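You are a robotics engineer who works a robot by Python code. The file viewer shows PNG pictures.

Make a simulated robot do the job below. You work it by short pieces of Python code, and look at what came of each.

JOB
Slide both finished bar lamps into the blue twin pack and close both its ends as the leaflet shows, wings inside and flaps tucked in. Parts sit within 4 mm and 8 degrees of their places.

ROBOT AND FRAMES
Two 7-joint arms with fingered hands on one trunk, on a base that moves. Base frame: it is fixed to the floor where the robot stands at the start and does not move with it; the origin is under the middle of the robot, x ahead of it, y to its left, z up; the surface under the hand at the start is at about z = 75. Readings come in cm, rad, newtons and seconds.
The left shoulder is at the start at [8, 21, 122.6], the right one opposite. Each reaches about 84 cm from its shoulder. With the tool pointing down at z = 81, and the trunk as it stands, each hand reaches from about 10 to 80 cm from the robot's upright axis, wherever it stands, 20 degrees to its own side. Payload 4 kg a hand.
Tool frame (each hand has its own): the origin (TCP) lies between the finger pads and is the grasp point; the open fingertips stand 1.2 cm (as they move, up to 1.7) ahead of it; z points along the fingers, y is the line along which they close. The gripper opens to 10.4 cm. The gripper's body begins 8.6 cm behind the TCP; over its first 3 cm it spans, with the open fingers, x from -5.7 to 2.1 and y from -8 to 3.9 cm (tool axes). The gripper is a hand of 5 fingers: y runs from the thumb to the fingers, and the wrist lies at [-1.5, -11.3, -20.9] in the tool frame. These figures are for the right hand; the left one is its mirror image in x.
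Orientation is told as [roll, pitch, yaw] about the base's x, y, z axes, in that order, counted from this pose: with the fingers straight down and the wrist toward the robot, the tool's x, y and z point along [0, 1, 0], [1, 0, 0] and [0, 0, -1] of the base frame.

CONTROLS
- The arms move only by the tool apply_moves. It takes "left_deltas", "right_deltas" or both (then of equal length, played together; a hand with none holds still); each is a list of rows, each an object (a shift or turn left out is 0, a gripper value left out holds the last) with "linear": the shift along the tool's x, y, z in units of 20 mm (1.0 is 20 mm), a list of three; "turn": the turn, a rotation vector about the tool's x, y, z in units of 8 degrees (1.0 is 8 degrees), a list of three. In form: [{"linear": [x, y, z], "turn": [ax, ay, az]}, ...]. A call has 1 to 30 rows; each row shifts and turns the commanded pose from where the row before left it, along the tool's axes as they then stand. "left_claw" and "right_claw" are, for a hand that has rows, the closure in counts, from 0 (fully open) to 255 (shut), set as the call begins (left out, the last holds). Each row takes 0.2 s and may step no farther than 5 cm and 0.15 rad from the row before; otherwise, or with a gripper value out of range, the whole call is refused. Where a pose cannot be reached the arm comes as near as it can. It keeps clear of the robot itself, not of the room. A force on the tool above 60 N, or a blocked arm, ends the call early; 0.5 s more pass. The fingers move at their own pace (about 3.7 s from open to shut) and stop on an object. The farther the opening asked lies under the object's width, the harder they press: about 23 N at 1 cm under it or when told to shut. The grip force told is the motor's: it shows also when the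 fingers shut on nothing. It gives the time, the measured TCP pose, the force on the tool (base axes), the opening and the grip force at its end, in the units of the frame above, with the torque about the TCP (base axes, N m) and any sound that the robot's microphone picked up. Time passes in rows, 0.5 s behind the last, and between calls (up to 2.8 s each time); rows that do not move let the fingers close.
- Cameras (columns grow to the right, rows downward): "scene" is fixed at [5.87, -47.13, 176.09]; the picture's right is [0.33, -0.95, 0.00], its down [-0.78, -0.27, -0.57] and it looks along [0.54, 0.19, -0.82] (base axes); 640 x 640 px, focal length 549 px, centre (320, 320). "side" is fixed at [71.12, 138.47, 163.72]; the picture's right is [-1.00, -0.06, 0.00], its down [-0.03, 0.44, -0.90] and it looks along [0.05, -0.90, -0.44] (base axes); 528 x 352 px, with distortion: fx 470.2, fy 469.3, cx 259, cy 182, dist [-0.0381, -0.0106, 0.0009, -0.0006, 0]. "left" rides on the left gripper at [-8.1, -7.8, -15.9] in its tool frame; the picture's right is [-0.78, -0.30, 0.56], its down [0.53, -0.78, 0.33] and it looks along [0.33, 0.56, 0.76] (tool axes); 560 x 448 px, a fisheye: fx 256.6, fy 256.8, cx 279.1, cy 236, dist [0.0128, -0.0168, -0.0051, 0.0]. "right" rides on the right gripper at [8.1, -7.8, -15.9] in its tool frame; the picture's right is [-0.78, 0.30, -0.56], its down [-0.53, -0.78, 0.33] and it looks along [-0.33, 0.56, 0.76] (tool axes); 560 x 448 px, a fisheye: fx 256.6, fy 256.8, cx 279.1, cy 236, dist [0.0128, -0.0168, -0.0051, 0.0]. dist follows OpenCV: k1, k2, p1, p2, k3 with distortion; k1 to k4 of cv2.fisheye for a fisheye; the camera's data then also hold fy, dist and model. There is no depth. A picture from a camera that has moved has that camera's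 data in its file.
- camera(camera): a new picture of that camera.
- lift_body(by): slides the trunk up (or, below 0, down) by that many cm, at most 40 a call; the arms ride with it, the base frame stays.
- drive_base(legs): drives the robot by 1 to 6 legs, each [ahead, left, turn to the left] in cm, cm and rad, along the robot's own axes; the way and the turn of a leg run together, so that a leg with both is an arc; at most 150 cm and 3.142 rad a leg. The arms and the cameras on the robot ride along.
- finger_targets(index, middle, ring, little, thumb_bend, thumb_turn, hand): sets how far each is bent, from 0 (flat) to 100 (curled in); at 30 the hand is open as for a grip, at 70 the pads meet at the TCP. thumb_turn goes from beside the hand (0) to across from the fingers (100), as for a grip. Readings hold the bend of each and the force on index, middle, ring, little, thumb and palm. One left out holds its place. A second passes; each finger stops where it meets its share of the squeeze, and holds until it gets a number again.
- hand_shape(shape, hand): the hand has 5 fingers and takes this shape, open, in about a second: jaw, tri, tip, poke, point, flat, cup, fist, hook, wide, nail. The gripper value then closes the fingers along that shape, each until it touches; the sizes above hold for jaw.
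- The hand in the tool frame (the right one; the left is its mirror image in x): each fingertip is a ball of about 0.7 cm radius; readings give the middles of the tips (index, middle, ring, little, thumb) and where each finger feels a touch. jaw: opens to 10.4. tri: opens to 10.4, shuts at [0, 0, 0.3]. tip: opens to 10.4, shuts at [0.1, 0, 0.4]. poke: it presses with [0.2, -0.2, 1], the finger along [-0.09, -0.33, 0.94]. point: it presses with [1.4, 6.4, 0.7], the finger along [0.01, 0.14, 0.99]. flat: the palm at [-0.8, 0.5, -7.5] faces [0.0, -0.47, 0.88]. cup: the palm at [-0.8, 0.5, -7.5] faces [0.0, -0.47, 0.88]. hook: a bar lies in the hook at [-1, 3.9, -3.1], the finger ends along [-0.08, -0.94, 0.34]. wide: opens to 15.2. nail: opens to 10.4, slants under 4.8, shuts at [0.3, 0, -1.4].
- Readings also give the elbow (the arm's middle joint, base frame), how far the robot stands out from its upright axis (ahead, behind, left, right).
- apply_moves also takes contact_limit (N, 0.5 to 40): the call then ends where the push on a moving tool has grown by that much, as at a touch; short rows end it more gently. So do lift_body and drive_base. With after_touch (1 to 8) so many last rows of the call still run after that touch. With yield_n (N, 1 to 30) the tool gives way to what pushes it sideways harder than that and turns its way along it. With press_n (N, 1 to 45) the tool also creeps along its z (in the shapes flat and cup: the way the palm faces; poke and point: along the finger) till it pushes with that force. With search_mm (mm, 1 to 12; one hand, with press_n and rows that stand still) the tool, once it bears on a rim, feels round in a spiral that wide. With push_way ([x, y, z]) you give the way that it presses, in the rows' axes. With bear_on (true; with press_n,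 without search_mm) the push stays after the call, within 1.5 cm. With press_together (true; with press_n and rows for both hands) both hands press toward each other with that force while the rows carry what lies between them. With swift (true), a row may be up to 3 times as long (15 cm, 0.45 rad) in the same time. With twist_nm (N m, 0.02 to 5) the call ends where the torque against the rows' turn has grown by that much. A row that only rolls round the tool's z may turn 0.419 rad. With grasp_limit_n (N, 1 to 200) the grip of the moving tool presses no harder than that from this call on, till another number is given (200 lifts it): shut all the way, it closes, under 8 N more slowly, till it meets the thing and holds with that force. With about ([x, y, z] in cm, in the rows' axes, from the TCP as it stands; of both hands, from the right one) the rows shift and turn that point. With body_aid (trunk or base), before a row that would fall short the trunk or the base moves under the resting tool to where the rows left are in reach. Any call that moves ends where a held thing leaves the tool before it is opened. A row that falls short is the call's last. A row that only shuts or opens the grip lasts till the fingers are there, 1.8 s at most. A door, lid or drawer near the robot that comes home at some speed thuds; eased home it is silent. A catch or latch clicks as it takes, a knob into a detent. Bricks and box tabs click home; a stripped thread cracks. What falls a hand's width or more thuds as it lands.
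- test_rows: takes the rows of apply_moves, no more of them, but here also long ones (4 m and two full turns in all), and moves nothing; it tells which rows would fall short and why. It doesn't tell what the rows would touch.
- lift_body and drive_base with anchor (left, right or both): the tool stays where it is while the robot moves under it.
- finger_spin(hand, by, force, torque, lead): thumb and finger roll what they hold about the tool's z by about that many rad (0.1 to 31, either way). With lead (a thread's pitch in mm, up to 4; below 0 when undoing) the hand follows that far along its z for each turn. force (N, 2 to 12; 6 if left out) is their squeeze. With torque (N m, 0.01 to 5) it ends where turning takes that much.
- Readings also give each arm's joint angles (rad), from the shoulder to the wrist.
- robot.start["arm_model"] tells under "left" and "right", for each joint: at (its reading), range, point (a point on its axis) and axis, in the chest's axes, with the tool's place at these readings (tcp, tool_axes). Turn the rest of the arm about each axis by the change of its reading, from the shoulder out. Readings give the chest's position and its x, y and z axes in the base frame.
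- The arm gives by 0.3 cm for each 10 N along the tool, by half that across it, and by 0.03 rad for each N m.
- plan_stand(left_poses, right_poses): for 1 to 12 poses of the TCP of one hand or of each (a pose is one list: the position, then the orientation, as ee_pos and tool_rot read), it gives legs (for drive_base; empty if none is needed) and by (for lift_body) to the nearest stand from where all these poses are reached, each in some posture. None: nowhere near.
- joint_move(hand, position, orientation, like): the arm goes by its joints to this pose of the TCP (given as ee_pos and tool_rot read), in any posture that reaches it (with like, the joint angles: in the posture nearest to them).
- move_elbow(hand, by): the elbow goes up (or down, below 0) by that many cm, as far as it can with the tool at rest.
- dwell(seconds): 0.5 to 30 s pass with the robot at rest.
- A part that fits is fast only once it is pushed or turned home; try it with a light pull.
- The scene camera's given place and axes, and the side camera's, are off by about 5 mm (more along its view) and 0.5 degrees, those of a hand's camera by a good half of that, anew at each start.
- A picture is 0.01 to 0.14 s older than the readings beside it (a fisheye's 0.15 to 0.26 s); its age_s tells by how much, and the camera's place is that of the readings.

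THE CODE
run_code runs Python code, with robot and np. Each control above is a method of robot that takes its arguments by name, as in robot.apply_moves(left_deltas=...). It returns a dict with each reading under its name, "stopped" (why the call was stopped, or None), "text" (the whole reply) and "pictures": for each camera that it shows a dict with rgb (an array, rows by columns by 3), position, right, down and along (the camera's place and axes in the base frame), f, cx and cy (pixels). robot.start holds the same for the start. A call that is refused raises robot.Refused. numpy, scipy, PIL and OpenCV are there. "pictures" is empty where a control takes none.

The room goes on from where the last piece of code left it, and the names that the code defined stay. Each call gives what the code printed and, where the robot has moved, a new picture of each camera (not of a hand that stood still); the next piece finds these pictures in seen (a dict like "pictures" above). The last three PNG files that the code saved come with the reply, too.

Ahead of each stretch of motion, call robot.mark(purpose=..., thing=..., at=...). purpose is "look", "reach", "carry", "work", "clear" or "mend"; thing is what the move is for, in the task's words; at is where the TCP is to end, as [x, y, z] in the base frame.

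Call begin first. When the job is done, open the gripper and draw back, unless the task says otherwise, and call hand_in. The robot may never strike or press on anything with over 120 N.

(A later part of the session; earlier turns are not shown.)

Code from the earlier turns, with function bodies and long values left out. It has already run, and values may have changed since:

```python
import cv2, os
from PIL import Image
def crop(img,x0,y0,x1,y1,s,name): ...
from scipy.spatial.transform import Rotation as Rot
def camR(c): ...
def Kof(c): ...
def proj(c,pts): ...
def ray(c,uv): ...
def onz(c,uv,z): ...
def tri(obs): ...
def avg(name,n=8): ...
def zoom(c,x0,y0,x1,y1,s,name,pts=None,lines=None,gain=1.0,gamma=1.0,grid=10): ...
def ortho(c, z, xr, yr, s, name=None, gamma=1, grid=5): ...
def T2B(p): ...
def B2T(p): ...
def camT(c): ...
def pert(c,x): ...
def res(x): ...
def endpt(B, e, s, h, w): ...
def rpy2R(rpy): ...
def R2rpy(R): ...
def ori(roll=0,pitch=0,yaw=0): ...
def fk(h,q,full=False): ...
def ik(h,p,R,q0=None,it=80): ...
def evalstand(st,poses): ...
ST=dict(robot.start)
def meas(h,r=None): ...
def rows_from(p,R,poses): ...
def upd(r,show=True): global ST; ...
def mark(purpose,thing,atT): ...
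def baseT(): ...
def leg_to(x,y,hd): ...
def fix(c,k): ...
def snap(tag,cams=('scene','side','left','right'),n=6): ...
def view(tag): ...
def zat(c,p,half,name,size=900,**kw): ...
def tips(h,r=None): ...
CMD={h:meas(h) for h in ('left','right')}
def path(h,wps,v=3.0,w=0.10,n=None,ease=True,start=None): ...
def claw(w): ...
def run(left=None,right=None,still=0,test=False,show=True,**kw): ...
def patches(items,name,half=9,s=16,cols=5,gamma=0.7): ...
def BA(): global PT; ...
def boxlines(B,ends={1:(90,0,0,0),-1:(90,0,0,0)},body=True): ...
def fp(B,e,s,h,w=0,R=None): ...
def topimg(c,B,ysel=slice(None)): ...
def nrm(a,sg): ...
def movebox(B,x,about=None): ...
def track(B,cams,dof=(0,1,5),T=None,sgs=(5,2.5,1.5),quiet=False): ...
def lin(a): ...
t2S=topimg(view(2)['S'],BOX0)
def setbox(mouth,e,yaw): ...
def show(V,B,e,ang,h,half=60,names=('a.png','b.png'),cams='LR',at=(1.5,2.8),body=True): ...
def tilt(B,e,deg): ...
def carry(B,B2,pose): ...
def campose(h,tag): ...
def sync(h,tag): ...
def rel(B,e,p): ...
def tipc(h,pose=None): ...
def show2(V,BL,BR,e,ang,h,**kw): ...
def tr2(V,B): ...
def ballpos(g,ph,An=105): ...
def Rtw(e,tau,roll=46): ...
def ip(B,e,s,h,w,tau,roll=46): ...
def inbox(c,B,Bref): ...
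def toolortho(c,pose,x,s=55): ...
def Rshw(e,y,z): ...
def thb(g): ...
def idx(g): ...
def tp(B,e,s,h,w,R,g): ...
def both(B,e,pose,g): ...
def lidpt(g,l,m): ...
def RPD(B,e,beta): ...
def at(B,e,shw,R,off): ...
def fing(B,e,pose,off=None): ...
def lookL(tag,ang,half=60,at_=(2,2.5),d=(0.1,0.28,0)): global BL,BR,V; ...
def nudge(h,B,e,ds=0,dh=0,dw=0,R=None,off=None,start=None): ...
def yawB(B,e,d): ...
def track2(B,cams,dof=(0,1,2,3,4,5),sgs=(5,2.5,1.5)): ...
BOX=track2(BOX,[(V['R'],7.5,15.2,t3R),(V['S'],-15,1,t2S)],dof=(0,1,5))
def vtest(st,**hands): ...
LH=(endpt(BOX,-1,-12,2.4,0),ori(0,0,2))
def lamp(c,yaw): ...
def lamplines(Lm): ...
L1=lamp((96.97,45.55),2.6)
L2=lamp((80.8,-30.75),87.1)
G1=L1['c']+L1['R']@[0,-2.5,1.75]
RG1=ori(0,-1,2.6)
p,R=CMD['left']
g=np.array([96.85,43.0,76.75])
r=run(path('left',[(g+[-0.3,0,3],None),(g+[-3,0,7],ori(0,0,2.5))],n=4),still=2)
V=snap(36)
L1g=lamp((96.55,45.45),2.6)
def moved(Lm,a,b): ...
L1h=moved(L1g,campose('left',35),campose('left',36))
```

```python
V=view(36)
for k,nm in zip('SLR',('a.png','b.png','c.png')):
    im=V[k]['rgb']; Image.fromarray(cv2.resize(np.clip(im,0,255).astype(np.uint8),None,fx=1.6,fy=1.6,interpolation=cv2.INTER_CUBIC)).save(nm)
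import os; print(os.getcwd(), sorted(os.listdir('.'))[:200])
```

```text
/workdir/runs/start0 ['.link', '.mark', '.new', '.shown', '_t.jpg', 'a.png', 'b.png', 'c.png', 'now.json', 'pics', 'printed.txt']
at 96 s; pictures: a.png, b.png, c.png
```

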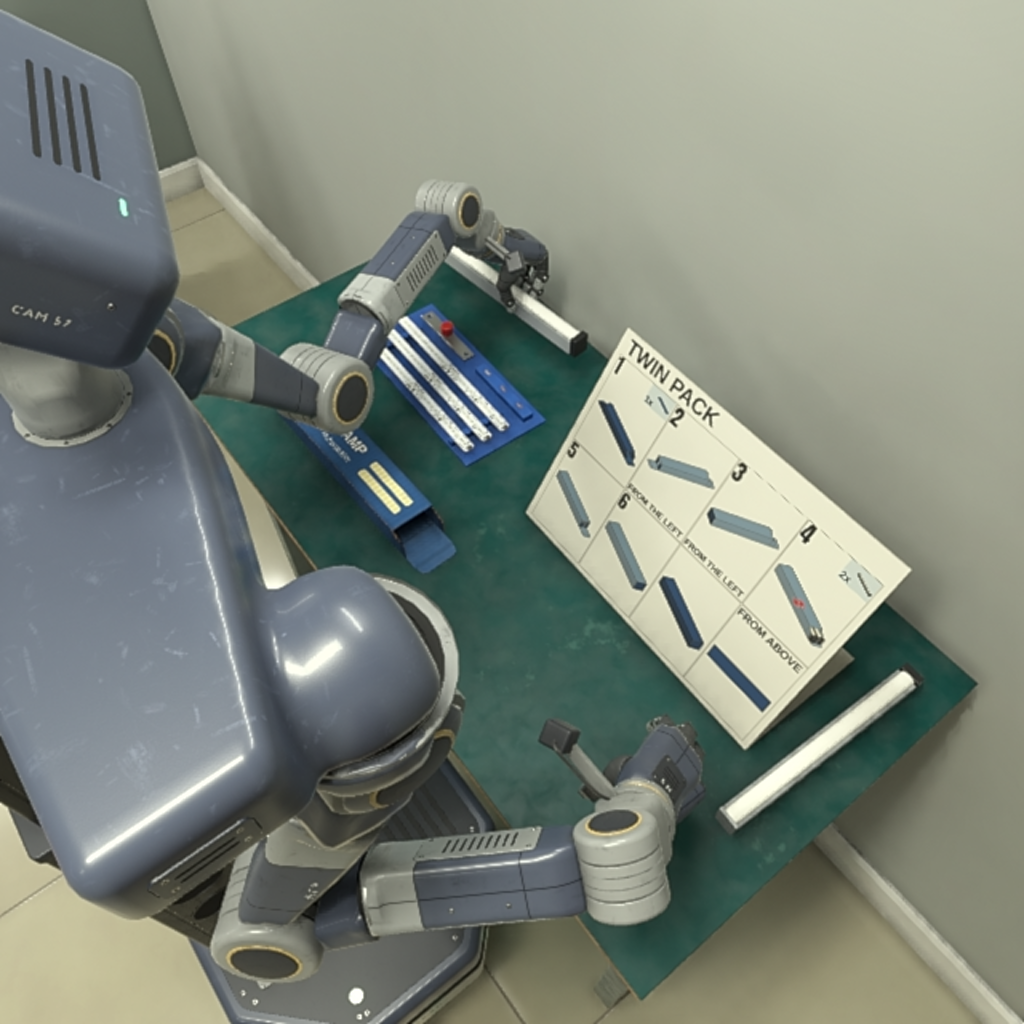

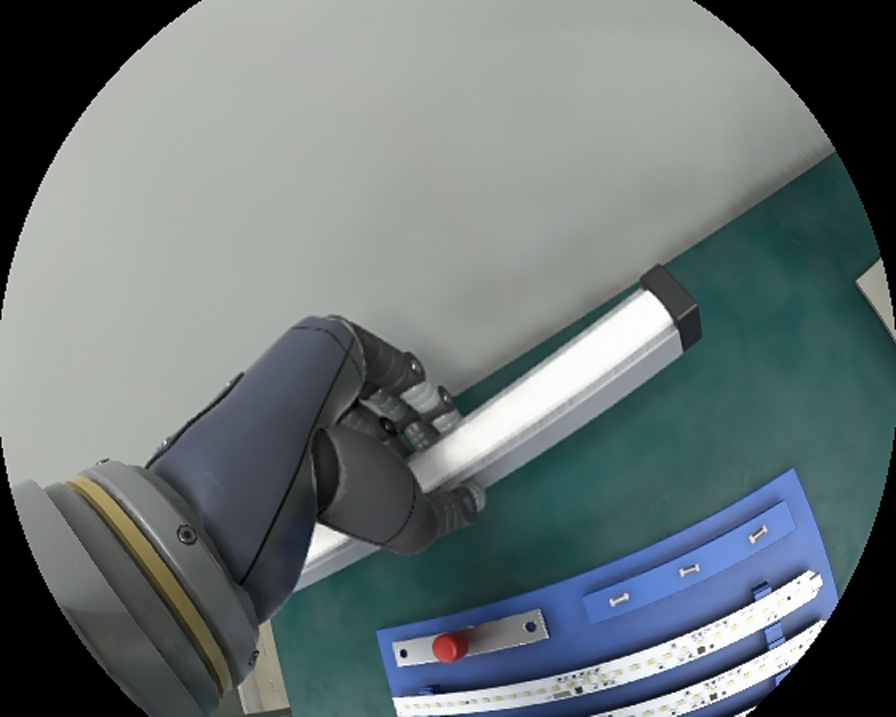

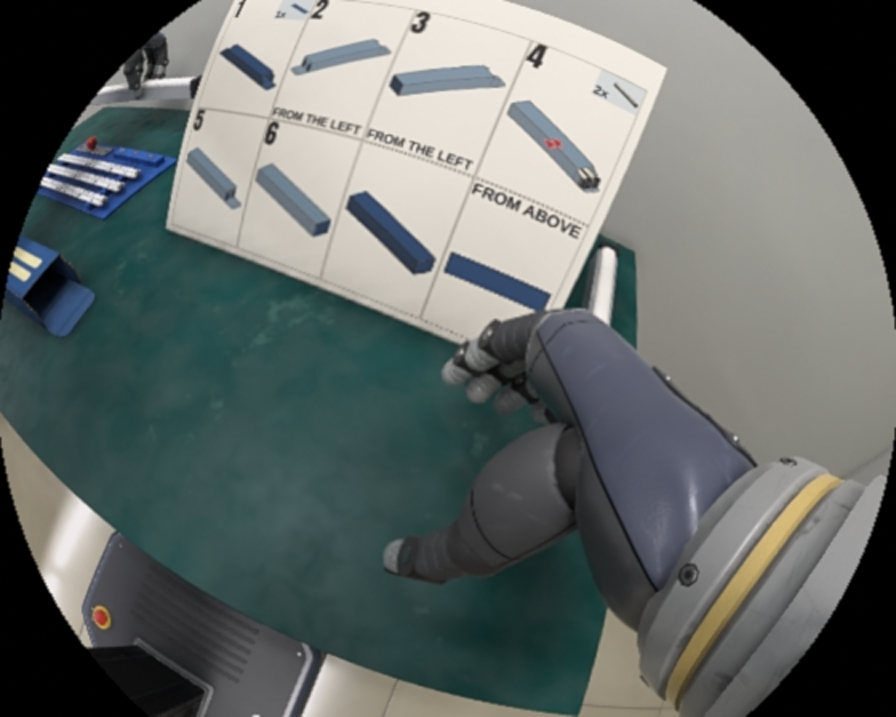

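```python
V=snap(37)
CMD['left']=campose('left',37); CMD['right']=campose('right',37)
print(CMD['left'][0],np.degrees(R2rpy(CMD['left'][1])),meas('left')[0])
La=movebox(L1h,np.r_[0,0,0,0,0,np.radians(2.5)])
zat(V['S'],La['c']+[0,0,1.5],70,'a.png',lines=lamplines(La),gamma=0.8)
zat(V['L'],endpt(La,-1,-2,1.5,0),60,'b.png',lines=lamplines(La),gamma=0.8)
zat(V['D'],La['c']+[0,0,1.5],60,'c.png',lines=lamplines(La),gamma=0.8)
```

```text
[93.8  43.07 83.76] [0.03 0.04 2.46] [93.83 43.11 83.87]
at 96 s; pictures: a.png, b.png, c.png
```

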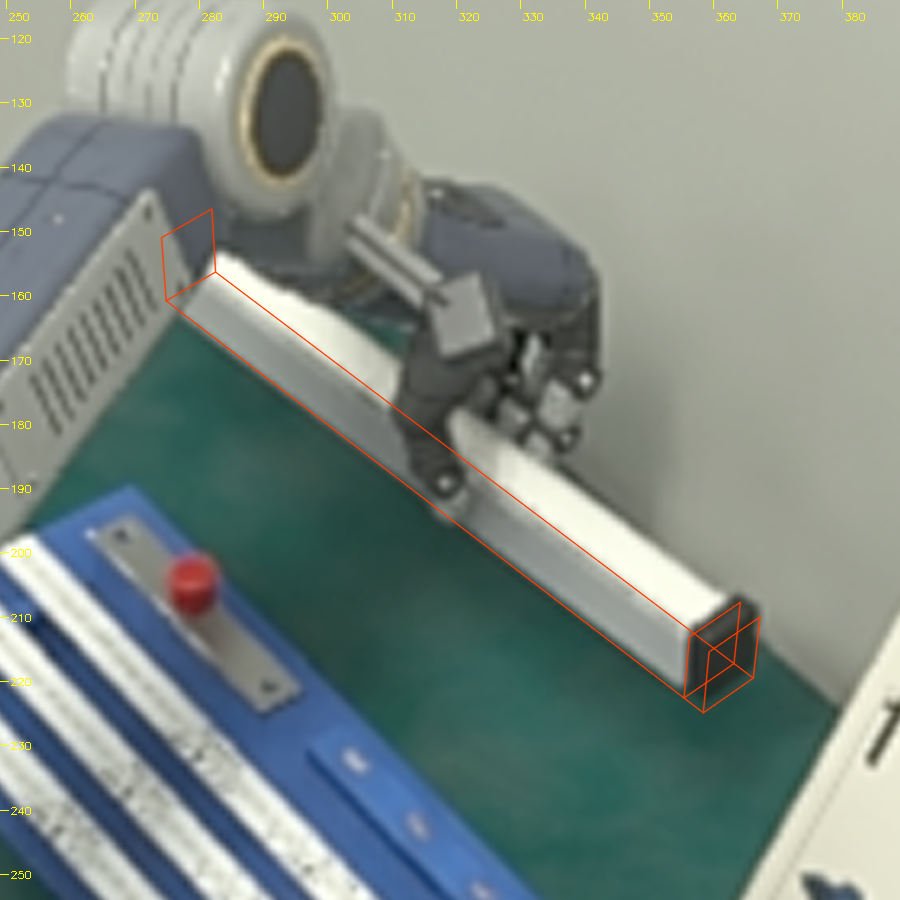

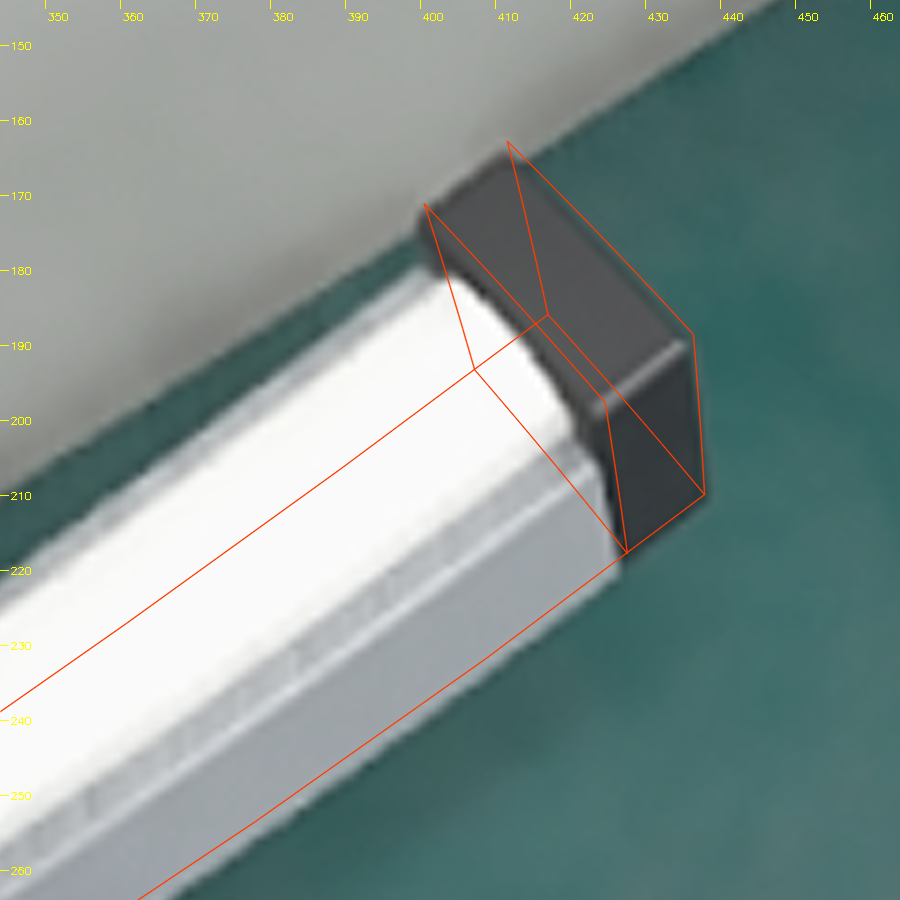

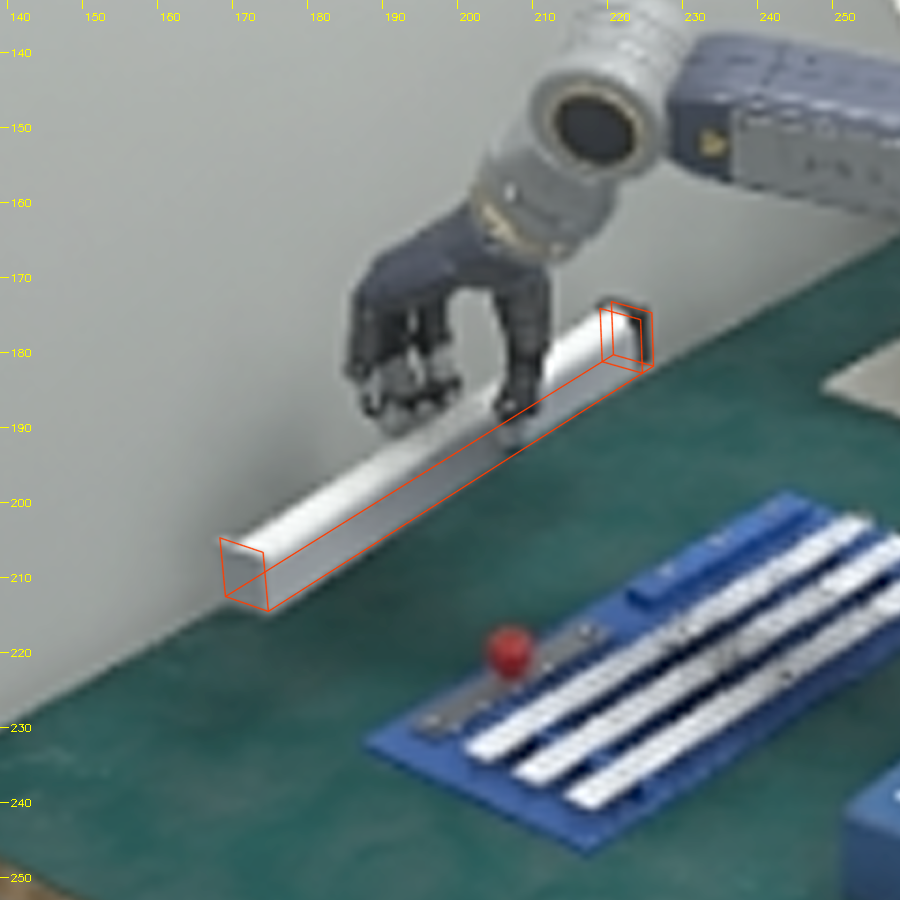

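```python
La=movebox(L1h,np.r_[-0.05,0,0,0,0,np.radians(2.3)])
G1=CMD['left']
Bn=track2(BOX,[(V['S'],-15,1,t2S)],dof=(0,1,5))
zat(V['S'],endpt(Bn,-1,0,2,0),40,'a.png',lines=boxlines(Bn,{-1:(90,0,0,0)}),gamma=0.7)
zat(V['R'],endpt(Bn,-1,1,2,0),45,'b.png',lines=boxlines(Bn,{-1:(90,0,0,0)}),gamma=0.7)
zat(V['D'],endpt(Bn,1,-10,2,0),50,'c.png',lines=boxlines(Bn,{-1:(90,0,0,0)}),gamma=0.7)
def lamp_in(B,s,h,w,yaw=0,pitch=0):
    # lamp whose front (left) end bottom centre is at (s,h,w) of the right mouth; yaw>0: front aims toward +w
    R=B['R']@Rot.from_euler('z',-np.radians(yaw)).as_matrix()@Rot.from_euler('x',np.radians(pitch)).as_matrix()
    return {**La,'R':R,'c':endpt(B,-1,s,h,w)-R@np.array([0,La['L']/2,0])}
```

```text
rms 0.16 Lmouth [58.85 54.17 79.5 ] Rmouth [59.84 22.79 79.5 ] rot [0.  0.  1.8]
at 96 s; pictures: a.png, b.png, c.png
```

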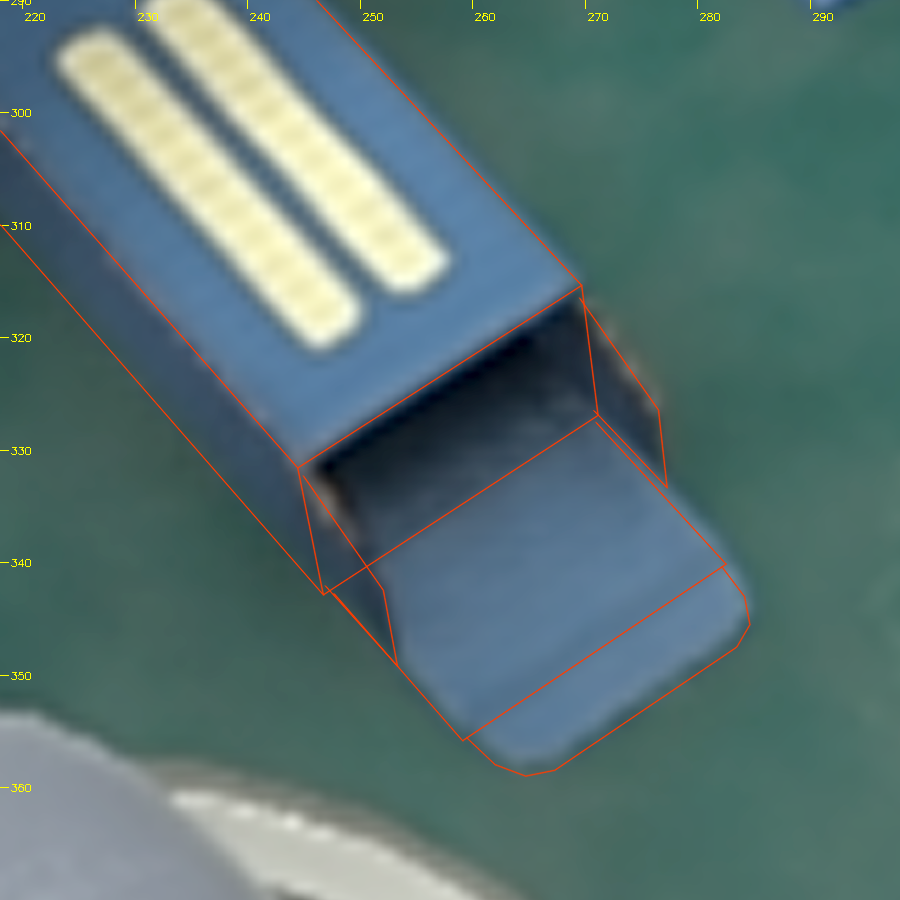

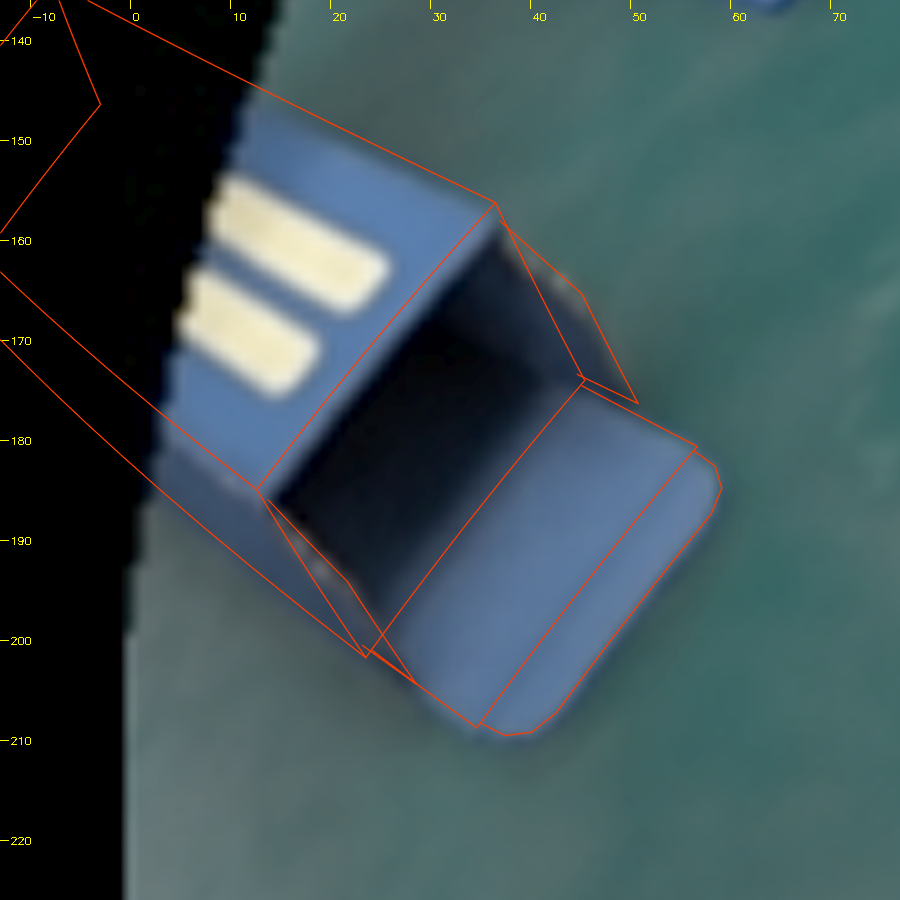

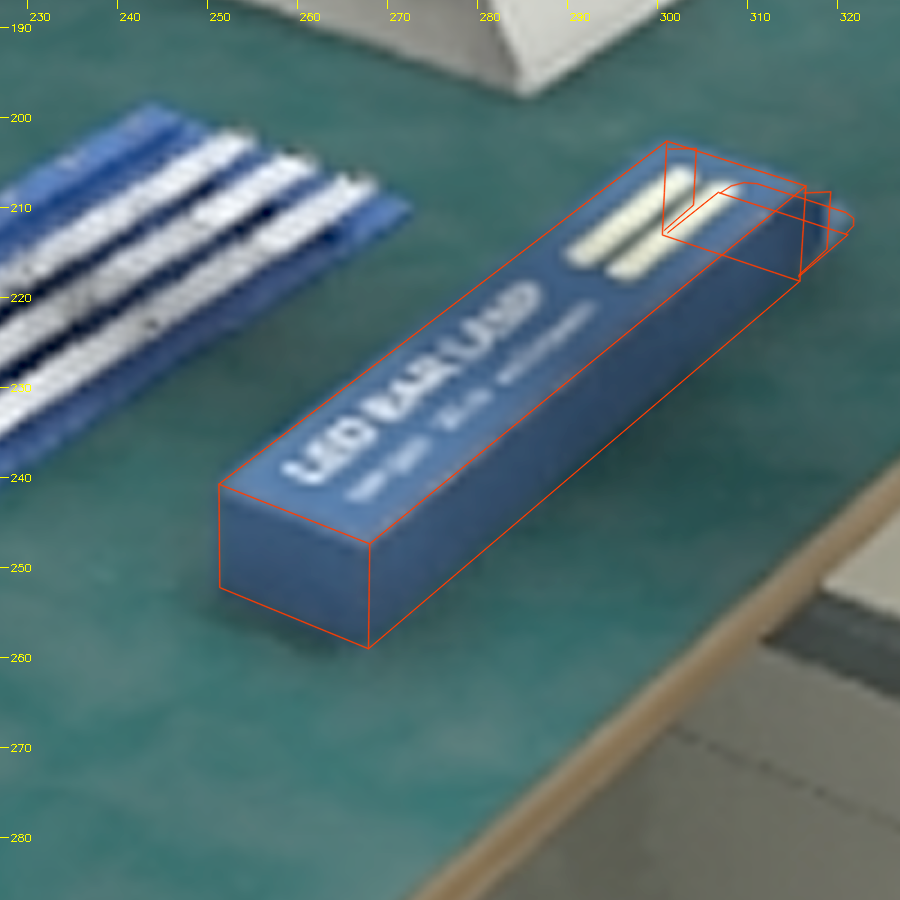

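```python
BOX=setbox((59.83,22.72),-1,1.85)
def hand_for(Lt): return carry(La,Lt,G1)
P1=hand_for(lamp_in(BOX,3.3,0.75,1.3,yaw=0.6))
print(P1[0],np.degrees(R2rpy(P1[1])))
wps=[((80,41,84.3),None),((66.5,34,84.3),P1[1]),((62.3,20,84.0),None),(P1[0]+[0,1.6,5.2],None),(P1[0],None,2.0)]
pl=path('left',wps,v=3.6)
print(len(pl))
for p in pl:
    Lm=moved(La,G1,p); print(p[0],'front',rel(BOX,-1,endpt(Lm,1,0,0,0)),'cap',endpt(Lm,-1,0,0,1.3))
run(left=pl,test=True,still=1)
```

```text
[61.84  1.92 77.52] [-0.25 -0.11 -1.31]
21
[92.32 43.03 83.84] front [-36.77   7.16  31.93] cap [94.52 30.28 82.03]
[89.21 42.78 84.01] front [-36.62   7.33  28.82] cap [91.41 30.03 82.2 ]
[85.63 42.23 84.17] front [-36.18   7.5   25.23] cap [87.84 29.48 82.36]
[82.15 41.5  84.28] front [-35.57   7.6   21.73] cap [84.36 28.75 82.47]
[78.73 40.67 84.3 ] front [-34.85   7.62  18.3 ] cap [80.91 27.92 82.49]
[75.04 39.45 84.3 ] front [-33.76   7.6   14.84] cap [77.04 26.66 82.5 ]
[71.41 37.82 84.3 ] front [-32.26   7.57  11.55] cap [73.12 24.99 82.53]
[68.34 35.87 84.3 ] front [-30.42   7.54   8.77] cap [69.79 23.   82.55]
[66.29 33.68 84.3 ] front [-28.3    7.53   6.77] cap [67.65 20.81 82.55]
[64.82 30.81 84.27] front [-25.47   7.5    5.22] cap [66.19 17.93 82.52]
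[63.59 27.26 84.2 ] front [-21.96   7.43   3.87] cap [64.95 14.38 82.45]
[62.71 23.43 84.1 ] front [-18.17   7.34   2.86] cap [64.07 10.56 82.36]
[62.29 19.75 83.99] front [-14.5    7.23   2.33] cap [63.65  6.87 82.25]
[62.12 15.7  83.85] front [-10.46   7.08   2.03] cap [63.48  2.83 82.1 ]
[61.99 11.27 83.65] front [-6.04  6.88  1.75] cap [63.35 -1.6  81.9 ]
[61.89  7.23 83.36] front [-2.    6.6   1.53] cap [63.26 -5.65 81.62]
[61.84  4.33 82.97] front [0.9  6.21 1.38] cap [63.21 -8.55 81.23]
[61.84  3.09 82.3 ] front [2.14 5.54 1.34] cap [63.2  -9.79 80.56]
[61.84  2.33 80.56] front [2.89 3.79 1.31] cap [ 63.2  -10.54  78.81]
[61.84  1.97 78.53] front [3.25 1.76 1.3 ] cap [ 63.2  -10.9   76.78]
[61.84  1.92 77.52] front [3.3  0.75 1.3 ] cap [ 63.2  -10.95  75.77]
22 rows every row is in reach
at 96 s; pictures: scene, side
```

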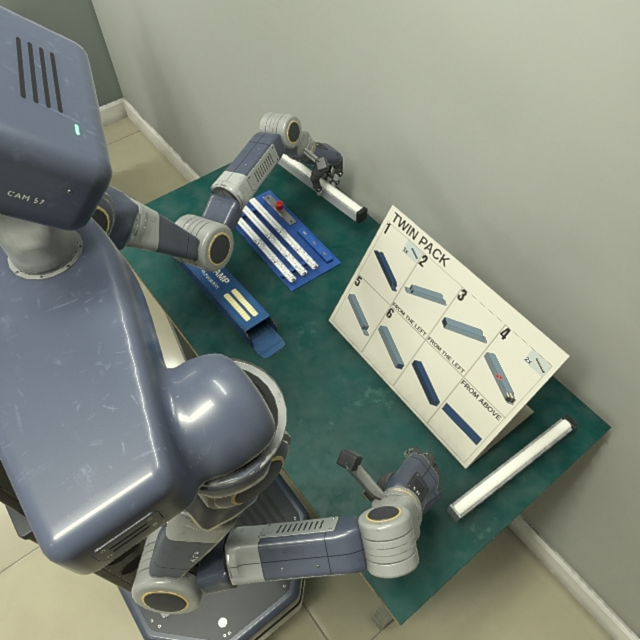

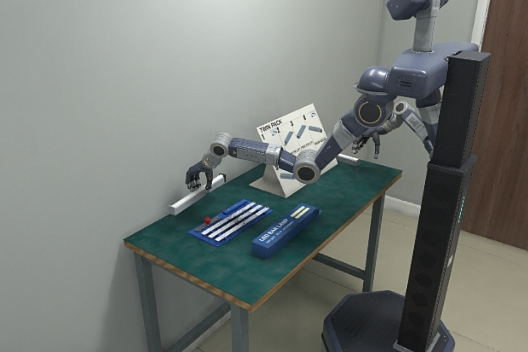

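```python
mark('carry','bar lamp',hand_for(lamp_in(BOX,-10,0.3,1.6,yaw=0.6))[0])
r=run(left=pl,still=1)
V=snap(38)
cp=campose('left',38); Lm=moved(La,G1,cp); print(cp[0], rel(BOX,-1,endpt(Lm,1,0,0,0)))
ln=boxlines(BOX,{-1:(90,0,0,0)})+lamplines(Lm)
zat(V['S'],endpt(BOX,-1,3,2,0),40,'a.png',lines=ln,gamma=0.7)
zat(V['R'],endpt(BOX,-1,5,2,0),55,'b.png',lines=ln,gamma=0.7)
zat(V['L'],endpt(Lm,-1,-2,1.5,0),60,'c.png',lines=lamplines(Lm),gamma=0.8)
```

```text
t 101.1 stopped: None ['left_touch: [[-0.64, 1.17, 0.42], [1.06, 1.1, 0.32], [2.67, 1.16, 0.03], -, [-0.02, -1.55, 0.25]]']
  left [61.95  1.86 77.69] [-0.4  -0.06 -1.26] F [-0.19  0.11 -1.3 ] M [0.   0.04 0.01] w 1.8 g 15.0 [8.5, 3.3, 3.5, 0.3, 15.5, 0.0]
  right [ 58.47 -20.09  86.02] [22.06 -0.17  1.26] F [0.69 0.22 0.4 ] M [-0.01  0.04 -0.04] w 8.32 g 0.1 [0.0, 0.0, 0.0, 0.1, 0.0, 0.0]
  dev left [ 0.11 -0.07  0.17] [-0.15  0.06  0.04]
[62.06  1.64 77.83] [3.59 1.   1.48]
at 101 s; pictures: scene, left, side, a.png, b.png, c.png
```

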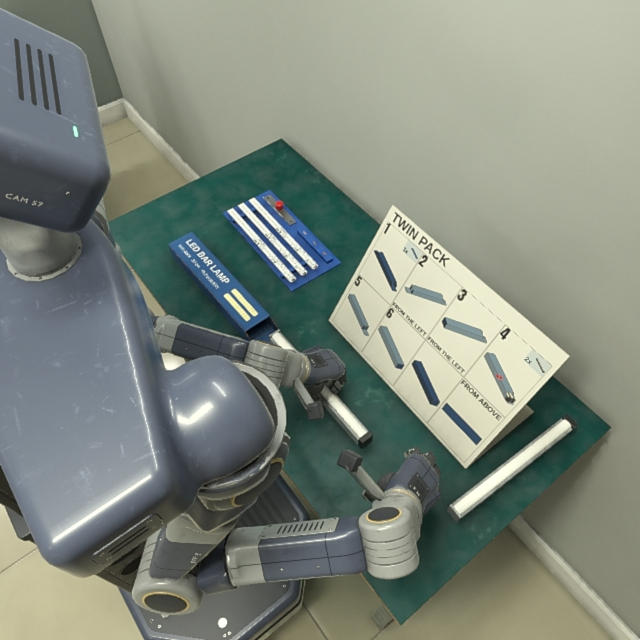

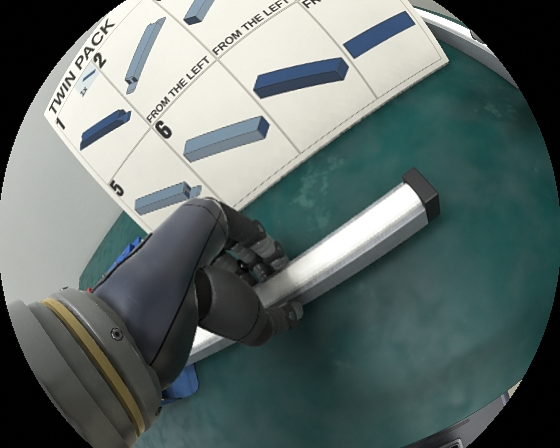

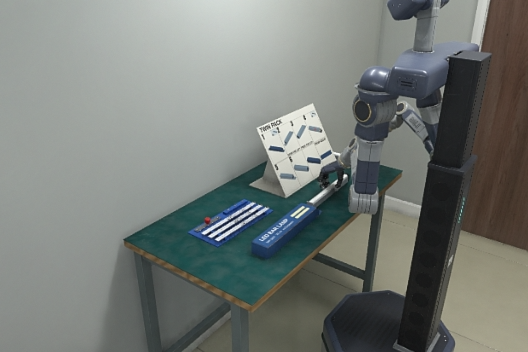

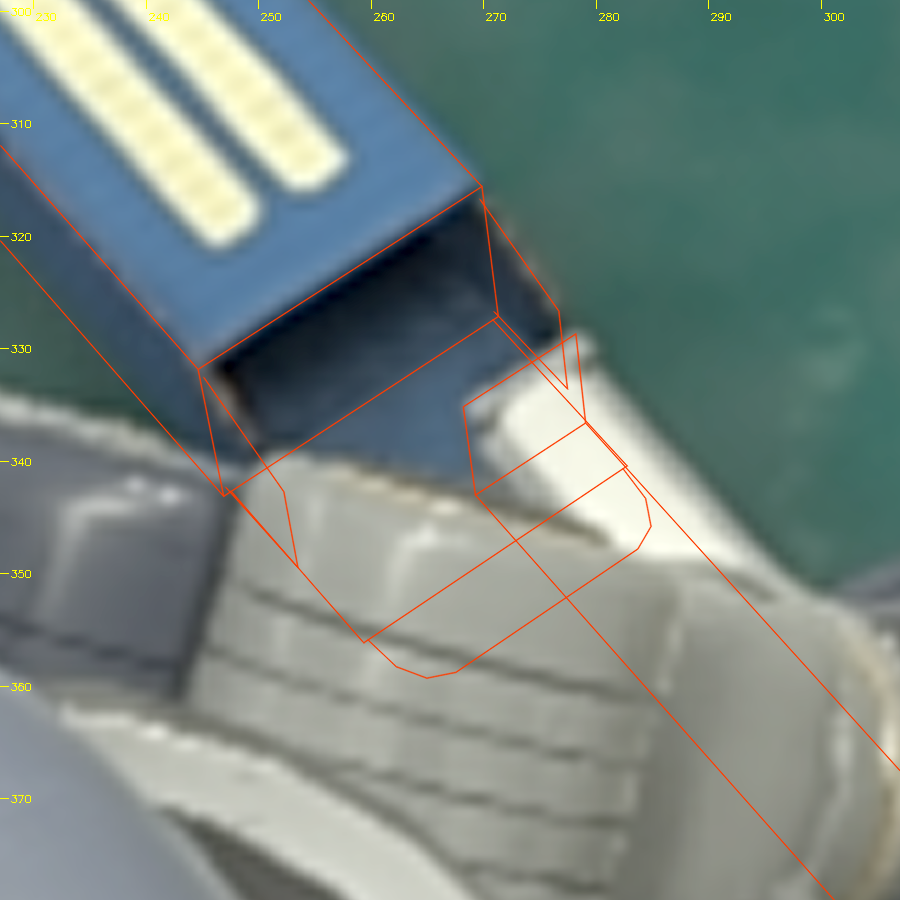

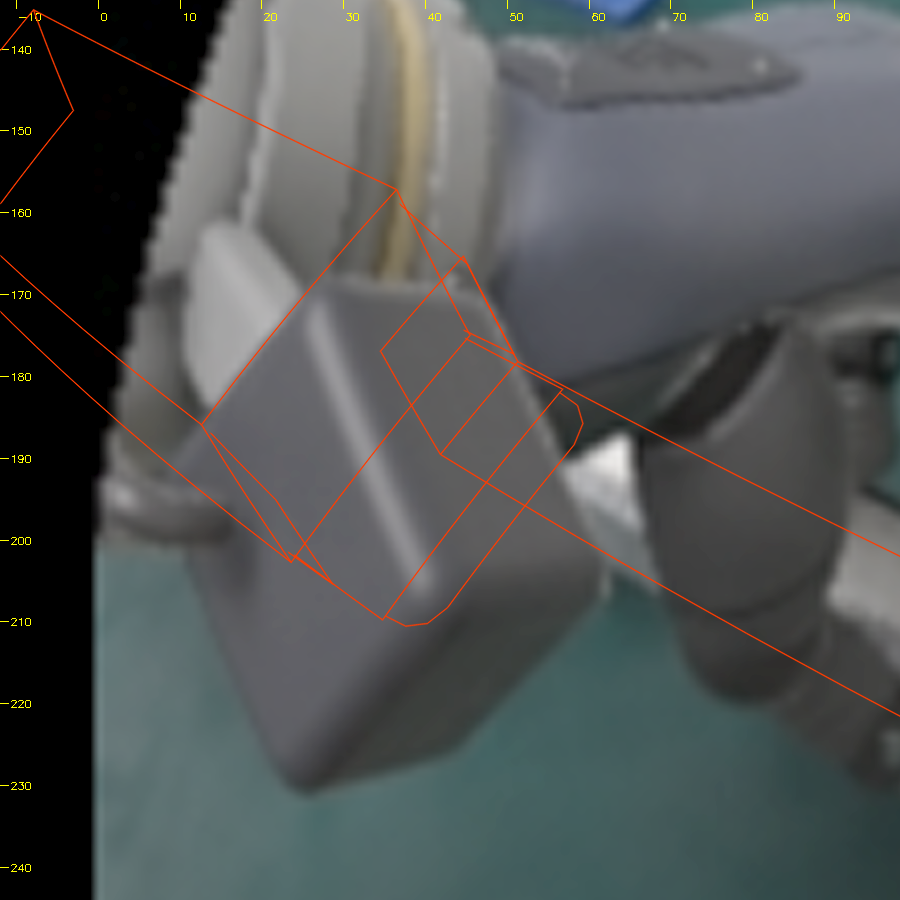

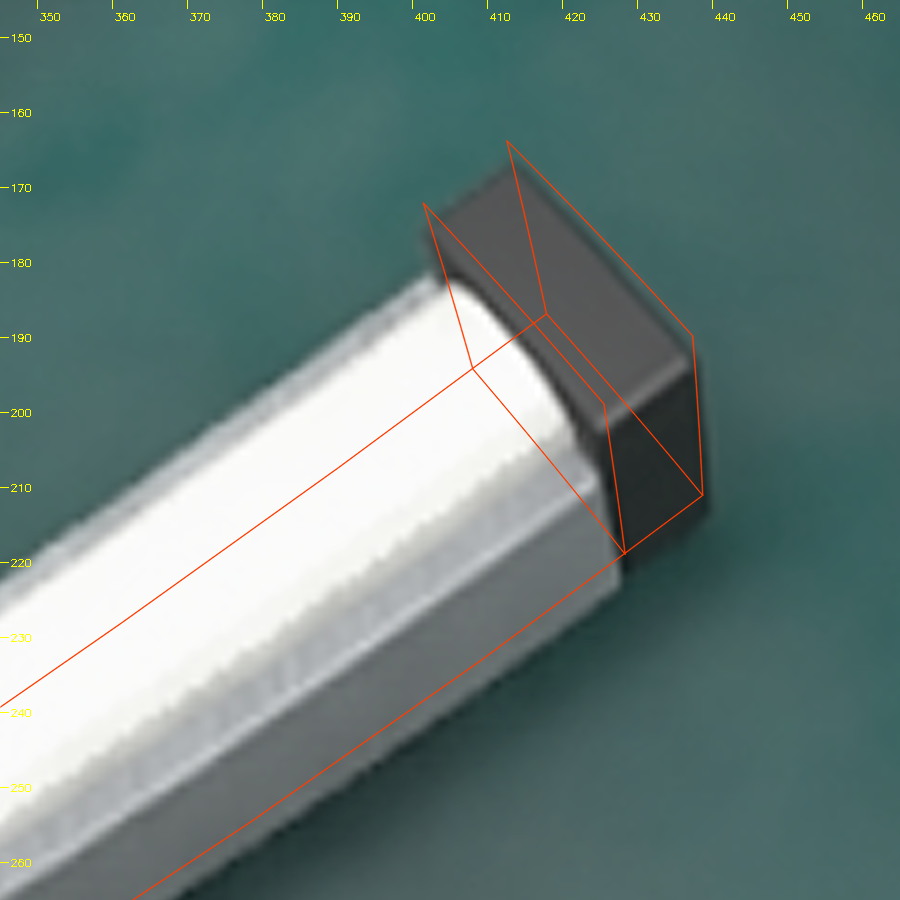

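```python
V=snap(38,n=10)
cp=campose('left',38); Lm=moved(La,G1,cp); print(cp[0],np.degrees(R2rpy(cp[1])), rel(BOX,-1,endpt(Lm,1,0,0,0)))
def ll2(Lm):
    W=1.275
    Ls=[[endpt(Lm,1,0,h,w),endpt(Lm,-1,-1,h,w)] for h,w in [(0,-W),(2.4,-W),(2.4,W)]]
    Ls.append([endpt(Lm,1,0,h,w) for h,w in [(0,-W),(2.4,-W),(2.4,W),(0,W),(0,-W)]])
    return Ls+lamplines(Lm)[1:3]
ln=boxlines(BOX,{-1:(90,0,0,0)})+ll2(Lm)
zat(V['D'],endpt(BOX,-1,6,2,0),22,'a.png',lines=ln,gamma=0.7)
zat(V['L'],endpt(BOX,-1,10,1,0),65,'b.png',lines=ln,gamma=0.7)
zat(V['S'],endpt(BOX,-1,3.5,3,1.3),16,'c.png',lines=ll2(Lm),gamma=0.8)
```

```text
[62.06  1.64 77.83] [-0.43 -0.07 -1.2 ] [3.59 1.   1.48]
at 101 s; pictures: a.png, b.png, c.png
```

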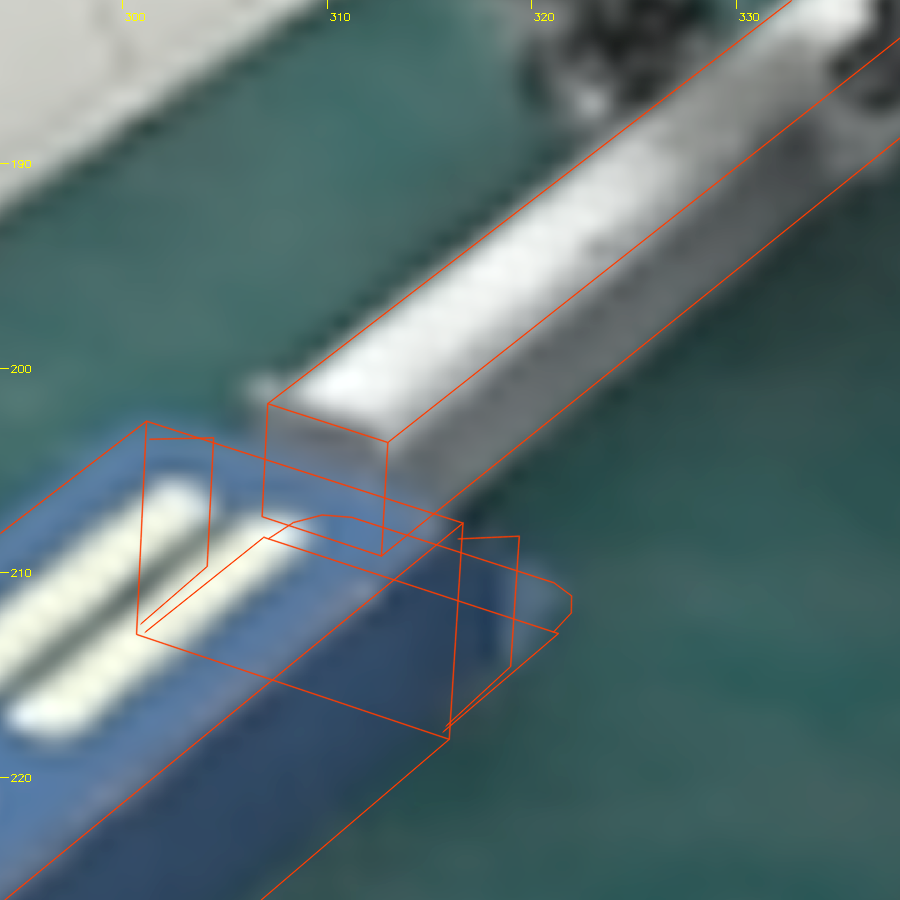

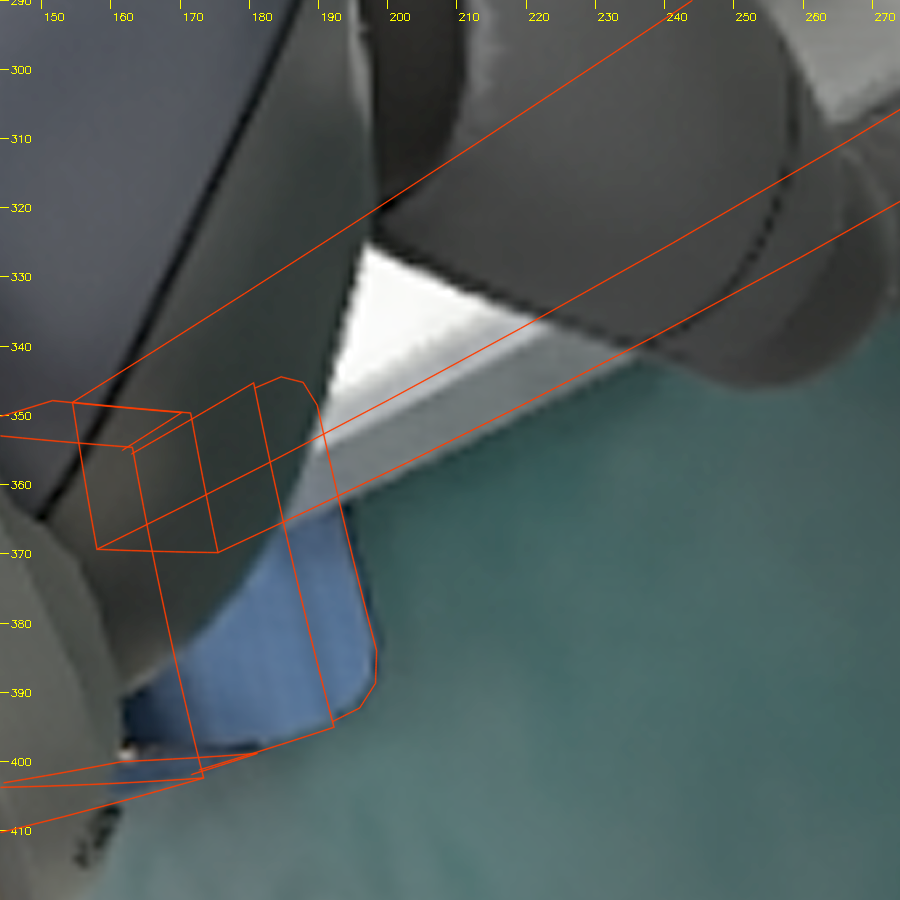

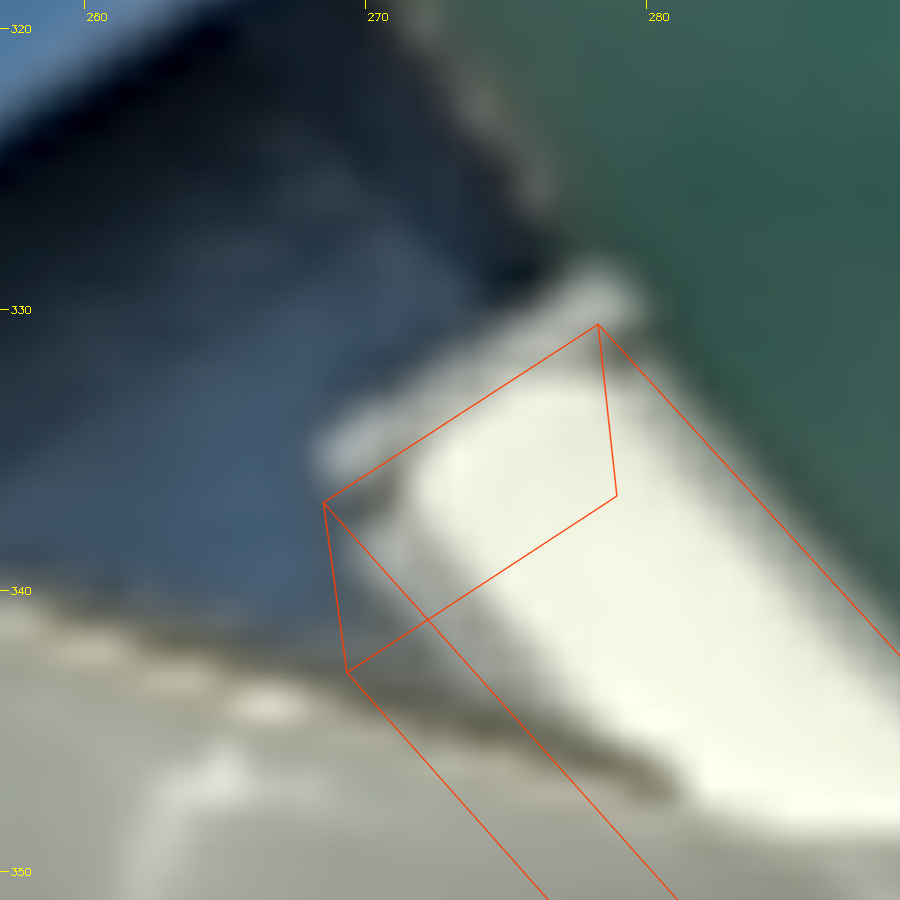

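```python
G1=cp; La=movebox(Lm,np.r_[-0.04,0,0,0,0,-np.radians(0.4)])
print('nose',rel(BOX,-1,endpt(La,1,0,0,0)),'cap',rel(BOX,-1,endpt(La,-1,0,0,0)))
CMD['left']=cp; CMD['right']=campose('right',38)
Pa=hand_for(lamp_in(BOX,2.7,0.7,1.3,yaw=0.9)); Pb=hand_for(lamp_in(BOX,-1,0.65,1.35,yaw=0.9))
Pc=hand_for(lamp_in(BOX,-8.5,0.5,1.6,yaw=0.8)); Pd=hand_for(lamp_in(BOX,-9.7,0.22,1.65,yaw=0.8))
pl=path('left',[(Pa[0],Pa[1],0.6),(Pb[0],Pb[1],1.3),(Pc[0],Pc[1],1.8),(Pd[0],Pd[1],0.9)])
RP=BOX['R']@ori(25)
IDX=np.array([0.6,3.45,0.36])
def pushpose(B,s,h,w,R=None):
    R=B['R']@ori(25) if R is None else R
    return (endpt(B,-1,s,h,w)-R@IDX,R)
Q=pushpose(BOX,27,4.0,1.15)
pr=path('right',[Q],n=len(pl))
def campos(h,p): return p[0]+p[1]@np.array([8.1*(1 if h=='right' else -1),-7.8,-15.9])
for a,b in zip(pl,pr):
    Lx=moved(La,G1,a); print(rel(BOX,-1,endpt(Lx,1,0,0,0)),rel(BOX,-1,endpt(Lx,-1,0,0,0)),rel(BOX,-1,b[0]+b[1]@IDX),'%.1f'%np.linalg.norm(campos('left',a)-campos('right',b)))
run(left=pl,right=pr,test=True)
print(LH if 'LH' in globals() else None)
```

```text
nose [3.59 1.   1.54] cap [34.04  1.1   1.07]
[3.46 0.91 1.46] [33.91  0.98  0.99] [41.5  10.51  0.71] 15.9
[3.02 0.74 1.33] [33.46  0.75  0.85] [40.28  9.96  0.75] 15.1
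[2.26 0.69 1.29] [32.7   0.69  0.81] [38.84  9.32  0.79] 14.3
[1.07 0.67 1.3 ] [31.52  0.67  0.82] [37.41  8.67  0.83] 13.8
[-0.34  0.66  1.33] [30.1   0.66  0.85] [35.97  8.03  0.88] 13.5
[-1.86  0.64  1.38] [28.59  0.64  0.9 ] [34.53  7.38  0.92] 13.3
[-3.7   0.62  1.44] [26.74  0.62  0.97] [33.1   6.74  0.96] 13.4
[-5.65  0.59  1.5 ] [24.79  0.59  1.05] [31.66  6.09  1.01] 13.7
[-7.41  0.55  1.56] [23.03  0.55  1.13] [30.23  5.45  1.05] 13.8
[-8.69  0.48  1.61] [21.76  0.48  1.18] [28.79  4.81  1.1 ] 13.6
[-9.43  0.32  1.64] [21.02  0.32  1.21] [27.57  4.26  1.13] 13.1
[-9.7   0.22  1.65] [20.75  0.22  1.22] [27.    4.    1.15] 12.8
12 rows every row is in reach
(array([59.37, 34.67, 77.42]), array([[-0.03,  1.  ,  0.  ],
       [ 1.  ,  0.03,  0.  ],
       [ 0.  ,  0.  , -1.  ]]))
at 101 s; pictures: scene, side
```

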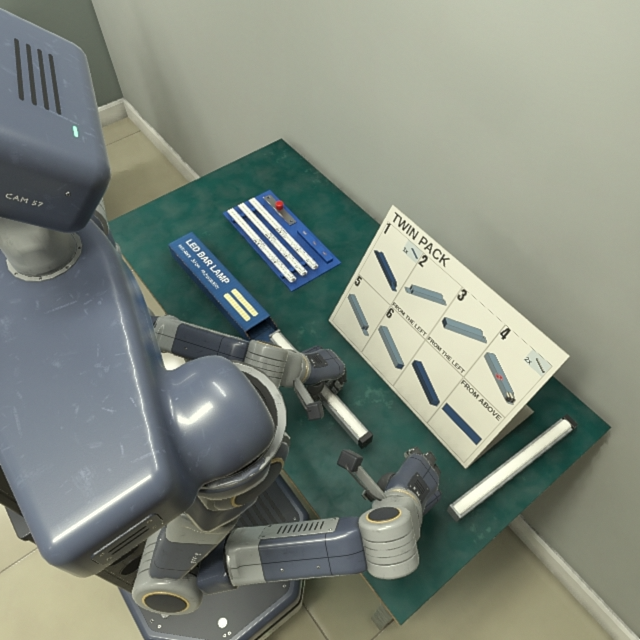

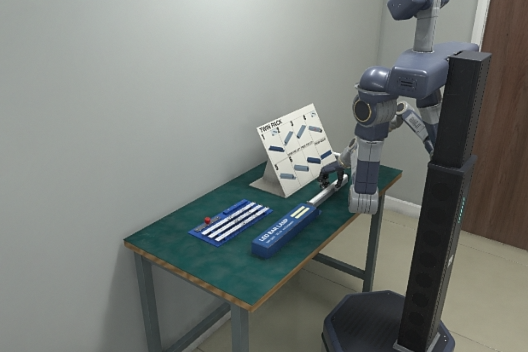

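```python
r=run(left=pl,right=pr,still=1,right_claw=claw(5.5))
V=snap(39)
cp=campose('left',39); Lm=moved(La,G1,cp); print(cp[0], rel(BOX,-1,endpt(Lm,1,0,0,0)),rel(BOX,-1,endpt(Lm,-1,0,0,0)))
print(ST['right_fingertips'])
Bn=track2(BOX,[(V['S'],-8,1,t2S)],dof=(0,1,5))
ln=boxlines(BOX,{-1:(90,0,0,0)})+ll2(Lm)
zat(V['S'],endpt(BOX,-1,0,2,0),75,'a.png',lines=ln,gamma=0.7)
zat(V['R'],endpt(Lm,-1,0,1.5,0),70,'b.png',lines=ln,gamma=0.7)
zat(V['L'],endpt(BOX,-1,3,1,0),65,'c.png',lines=ln,gamma=0.7)
```

```text
t 104.5 stopped: None ['left_touch: [[-0.54, 1.26, 0.34], [1.16, 1.11, 0.42], [2.63, 1.1, -0.03], -, [-0.07, -1.59, 0.34]]']
  left [61.62 15.25 76.98] [-0.06 -0.23 -1.26] F [-1.08 -0.36 -0.6 ] M [ 0.03 -0.01  0.02] w 1.8 g 15.1 [8.4, 3.3, 3.6, 0.0, 15.6, 0.1]
  right [58.35 -5.04 79.39] [24.98  0.17  2.  ] F [-0.5   0.39  0.3 ] M [0.01 0.04 0.  ] w 5.51 g 0.0 [0.0, 0.1, 0.1, 0.0, 0.0, 0.0]
  dev left [-0.14  0.32 -0.01] [ 0.19 -0.12 -0.16]
  dev right [-0.07 -0.01  0.3 ] [-0.02  0.17  0.15]
[61.68 15.27 77.07] [-10.05   0.37   1.59] [20.4   0.26  1.15]
[[0.65, 3.44, 0.32], [-1.05, 3.5, 0.4], [-2.65, 3.47, 0.1], [-4.26, 3.74, -1.21], [-0.04, -3.45, 0.32]]
rms 0.73 Lmouth [58.77 54.2  79.5 ] Rmouth [59.94 22.82 79.5 ] rot [0.   0.   2.15]
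at 104 s; pictures: scene, right, left, side, a.png, b.png, c.png
```

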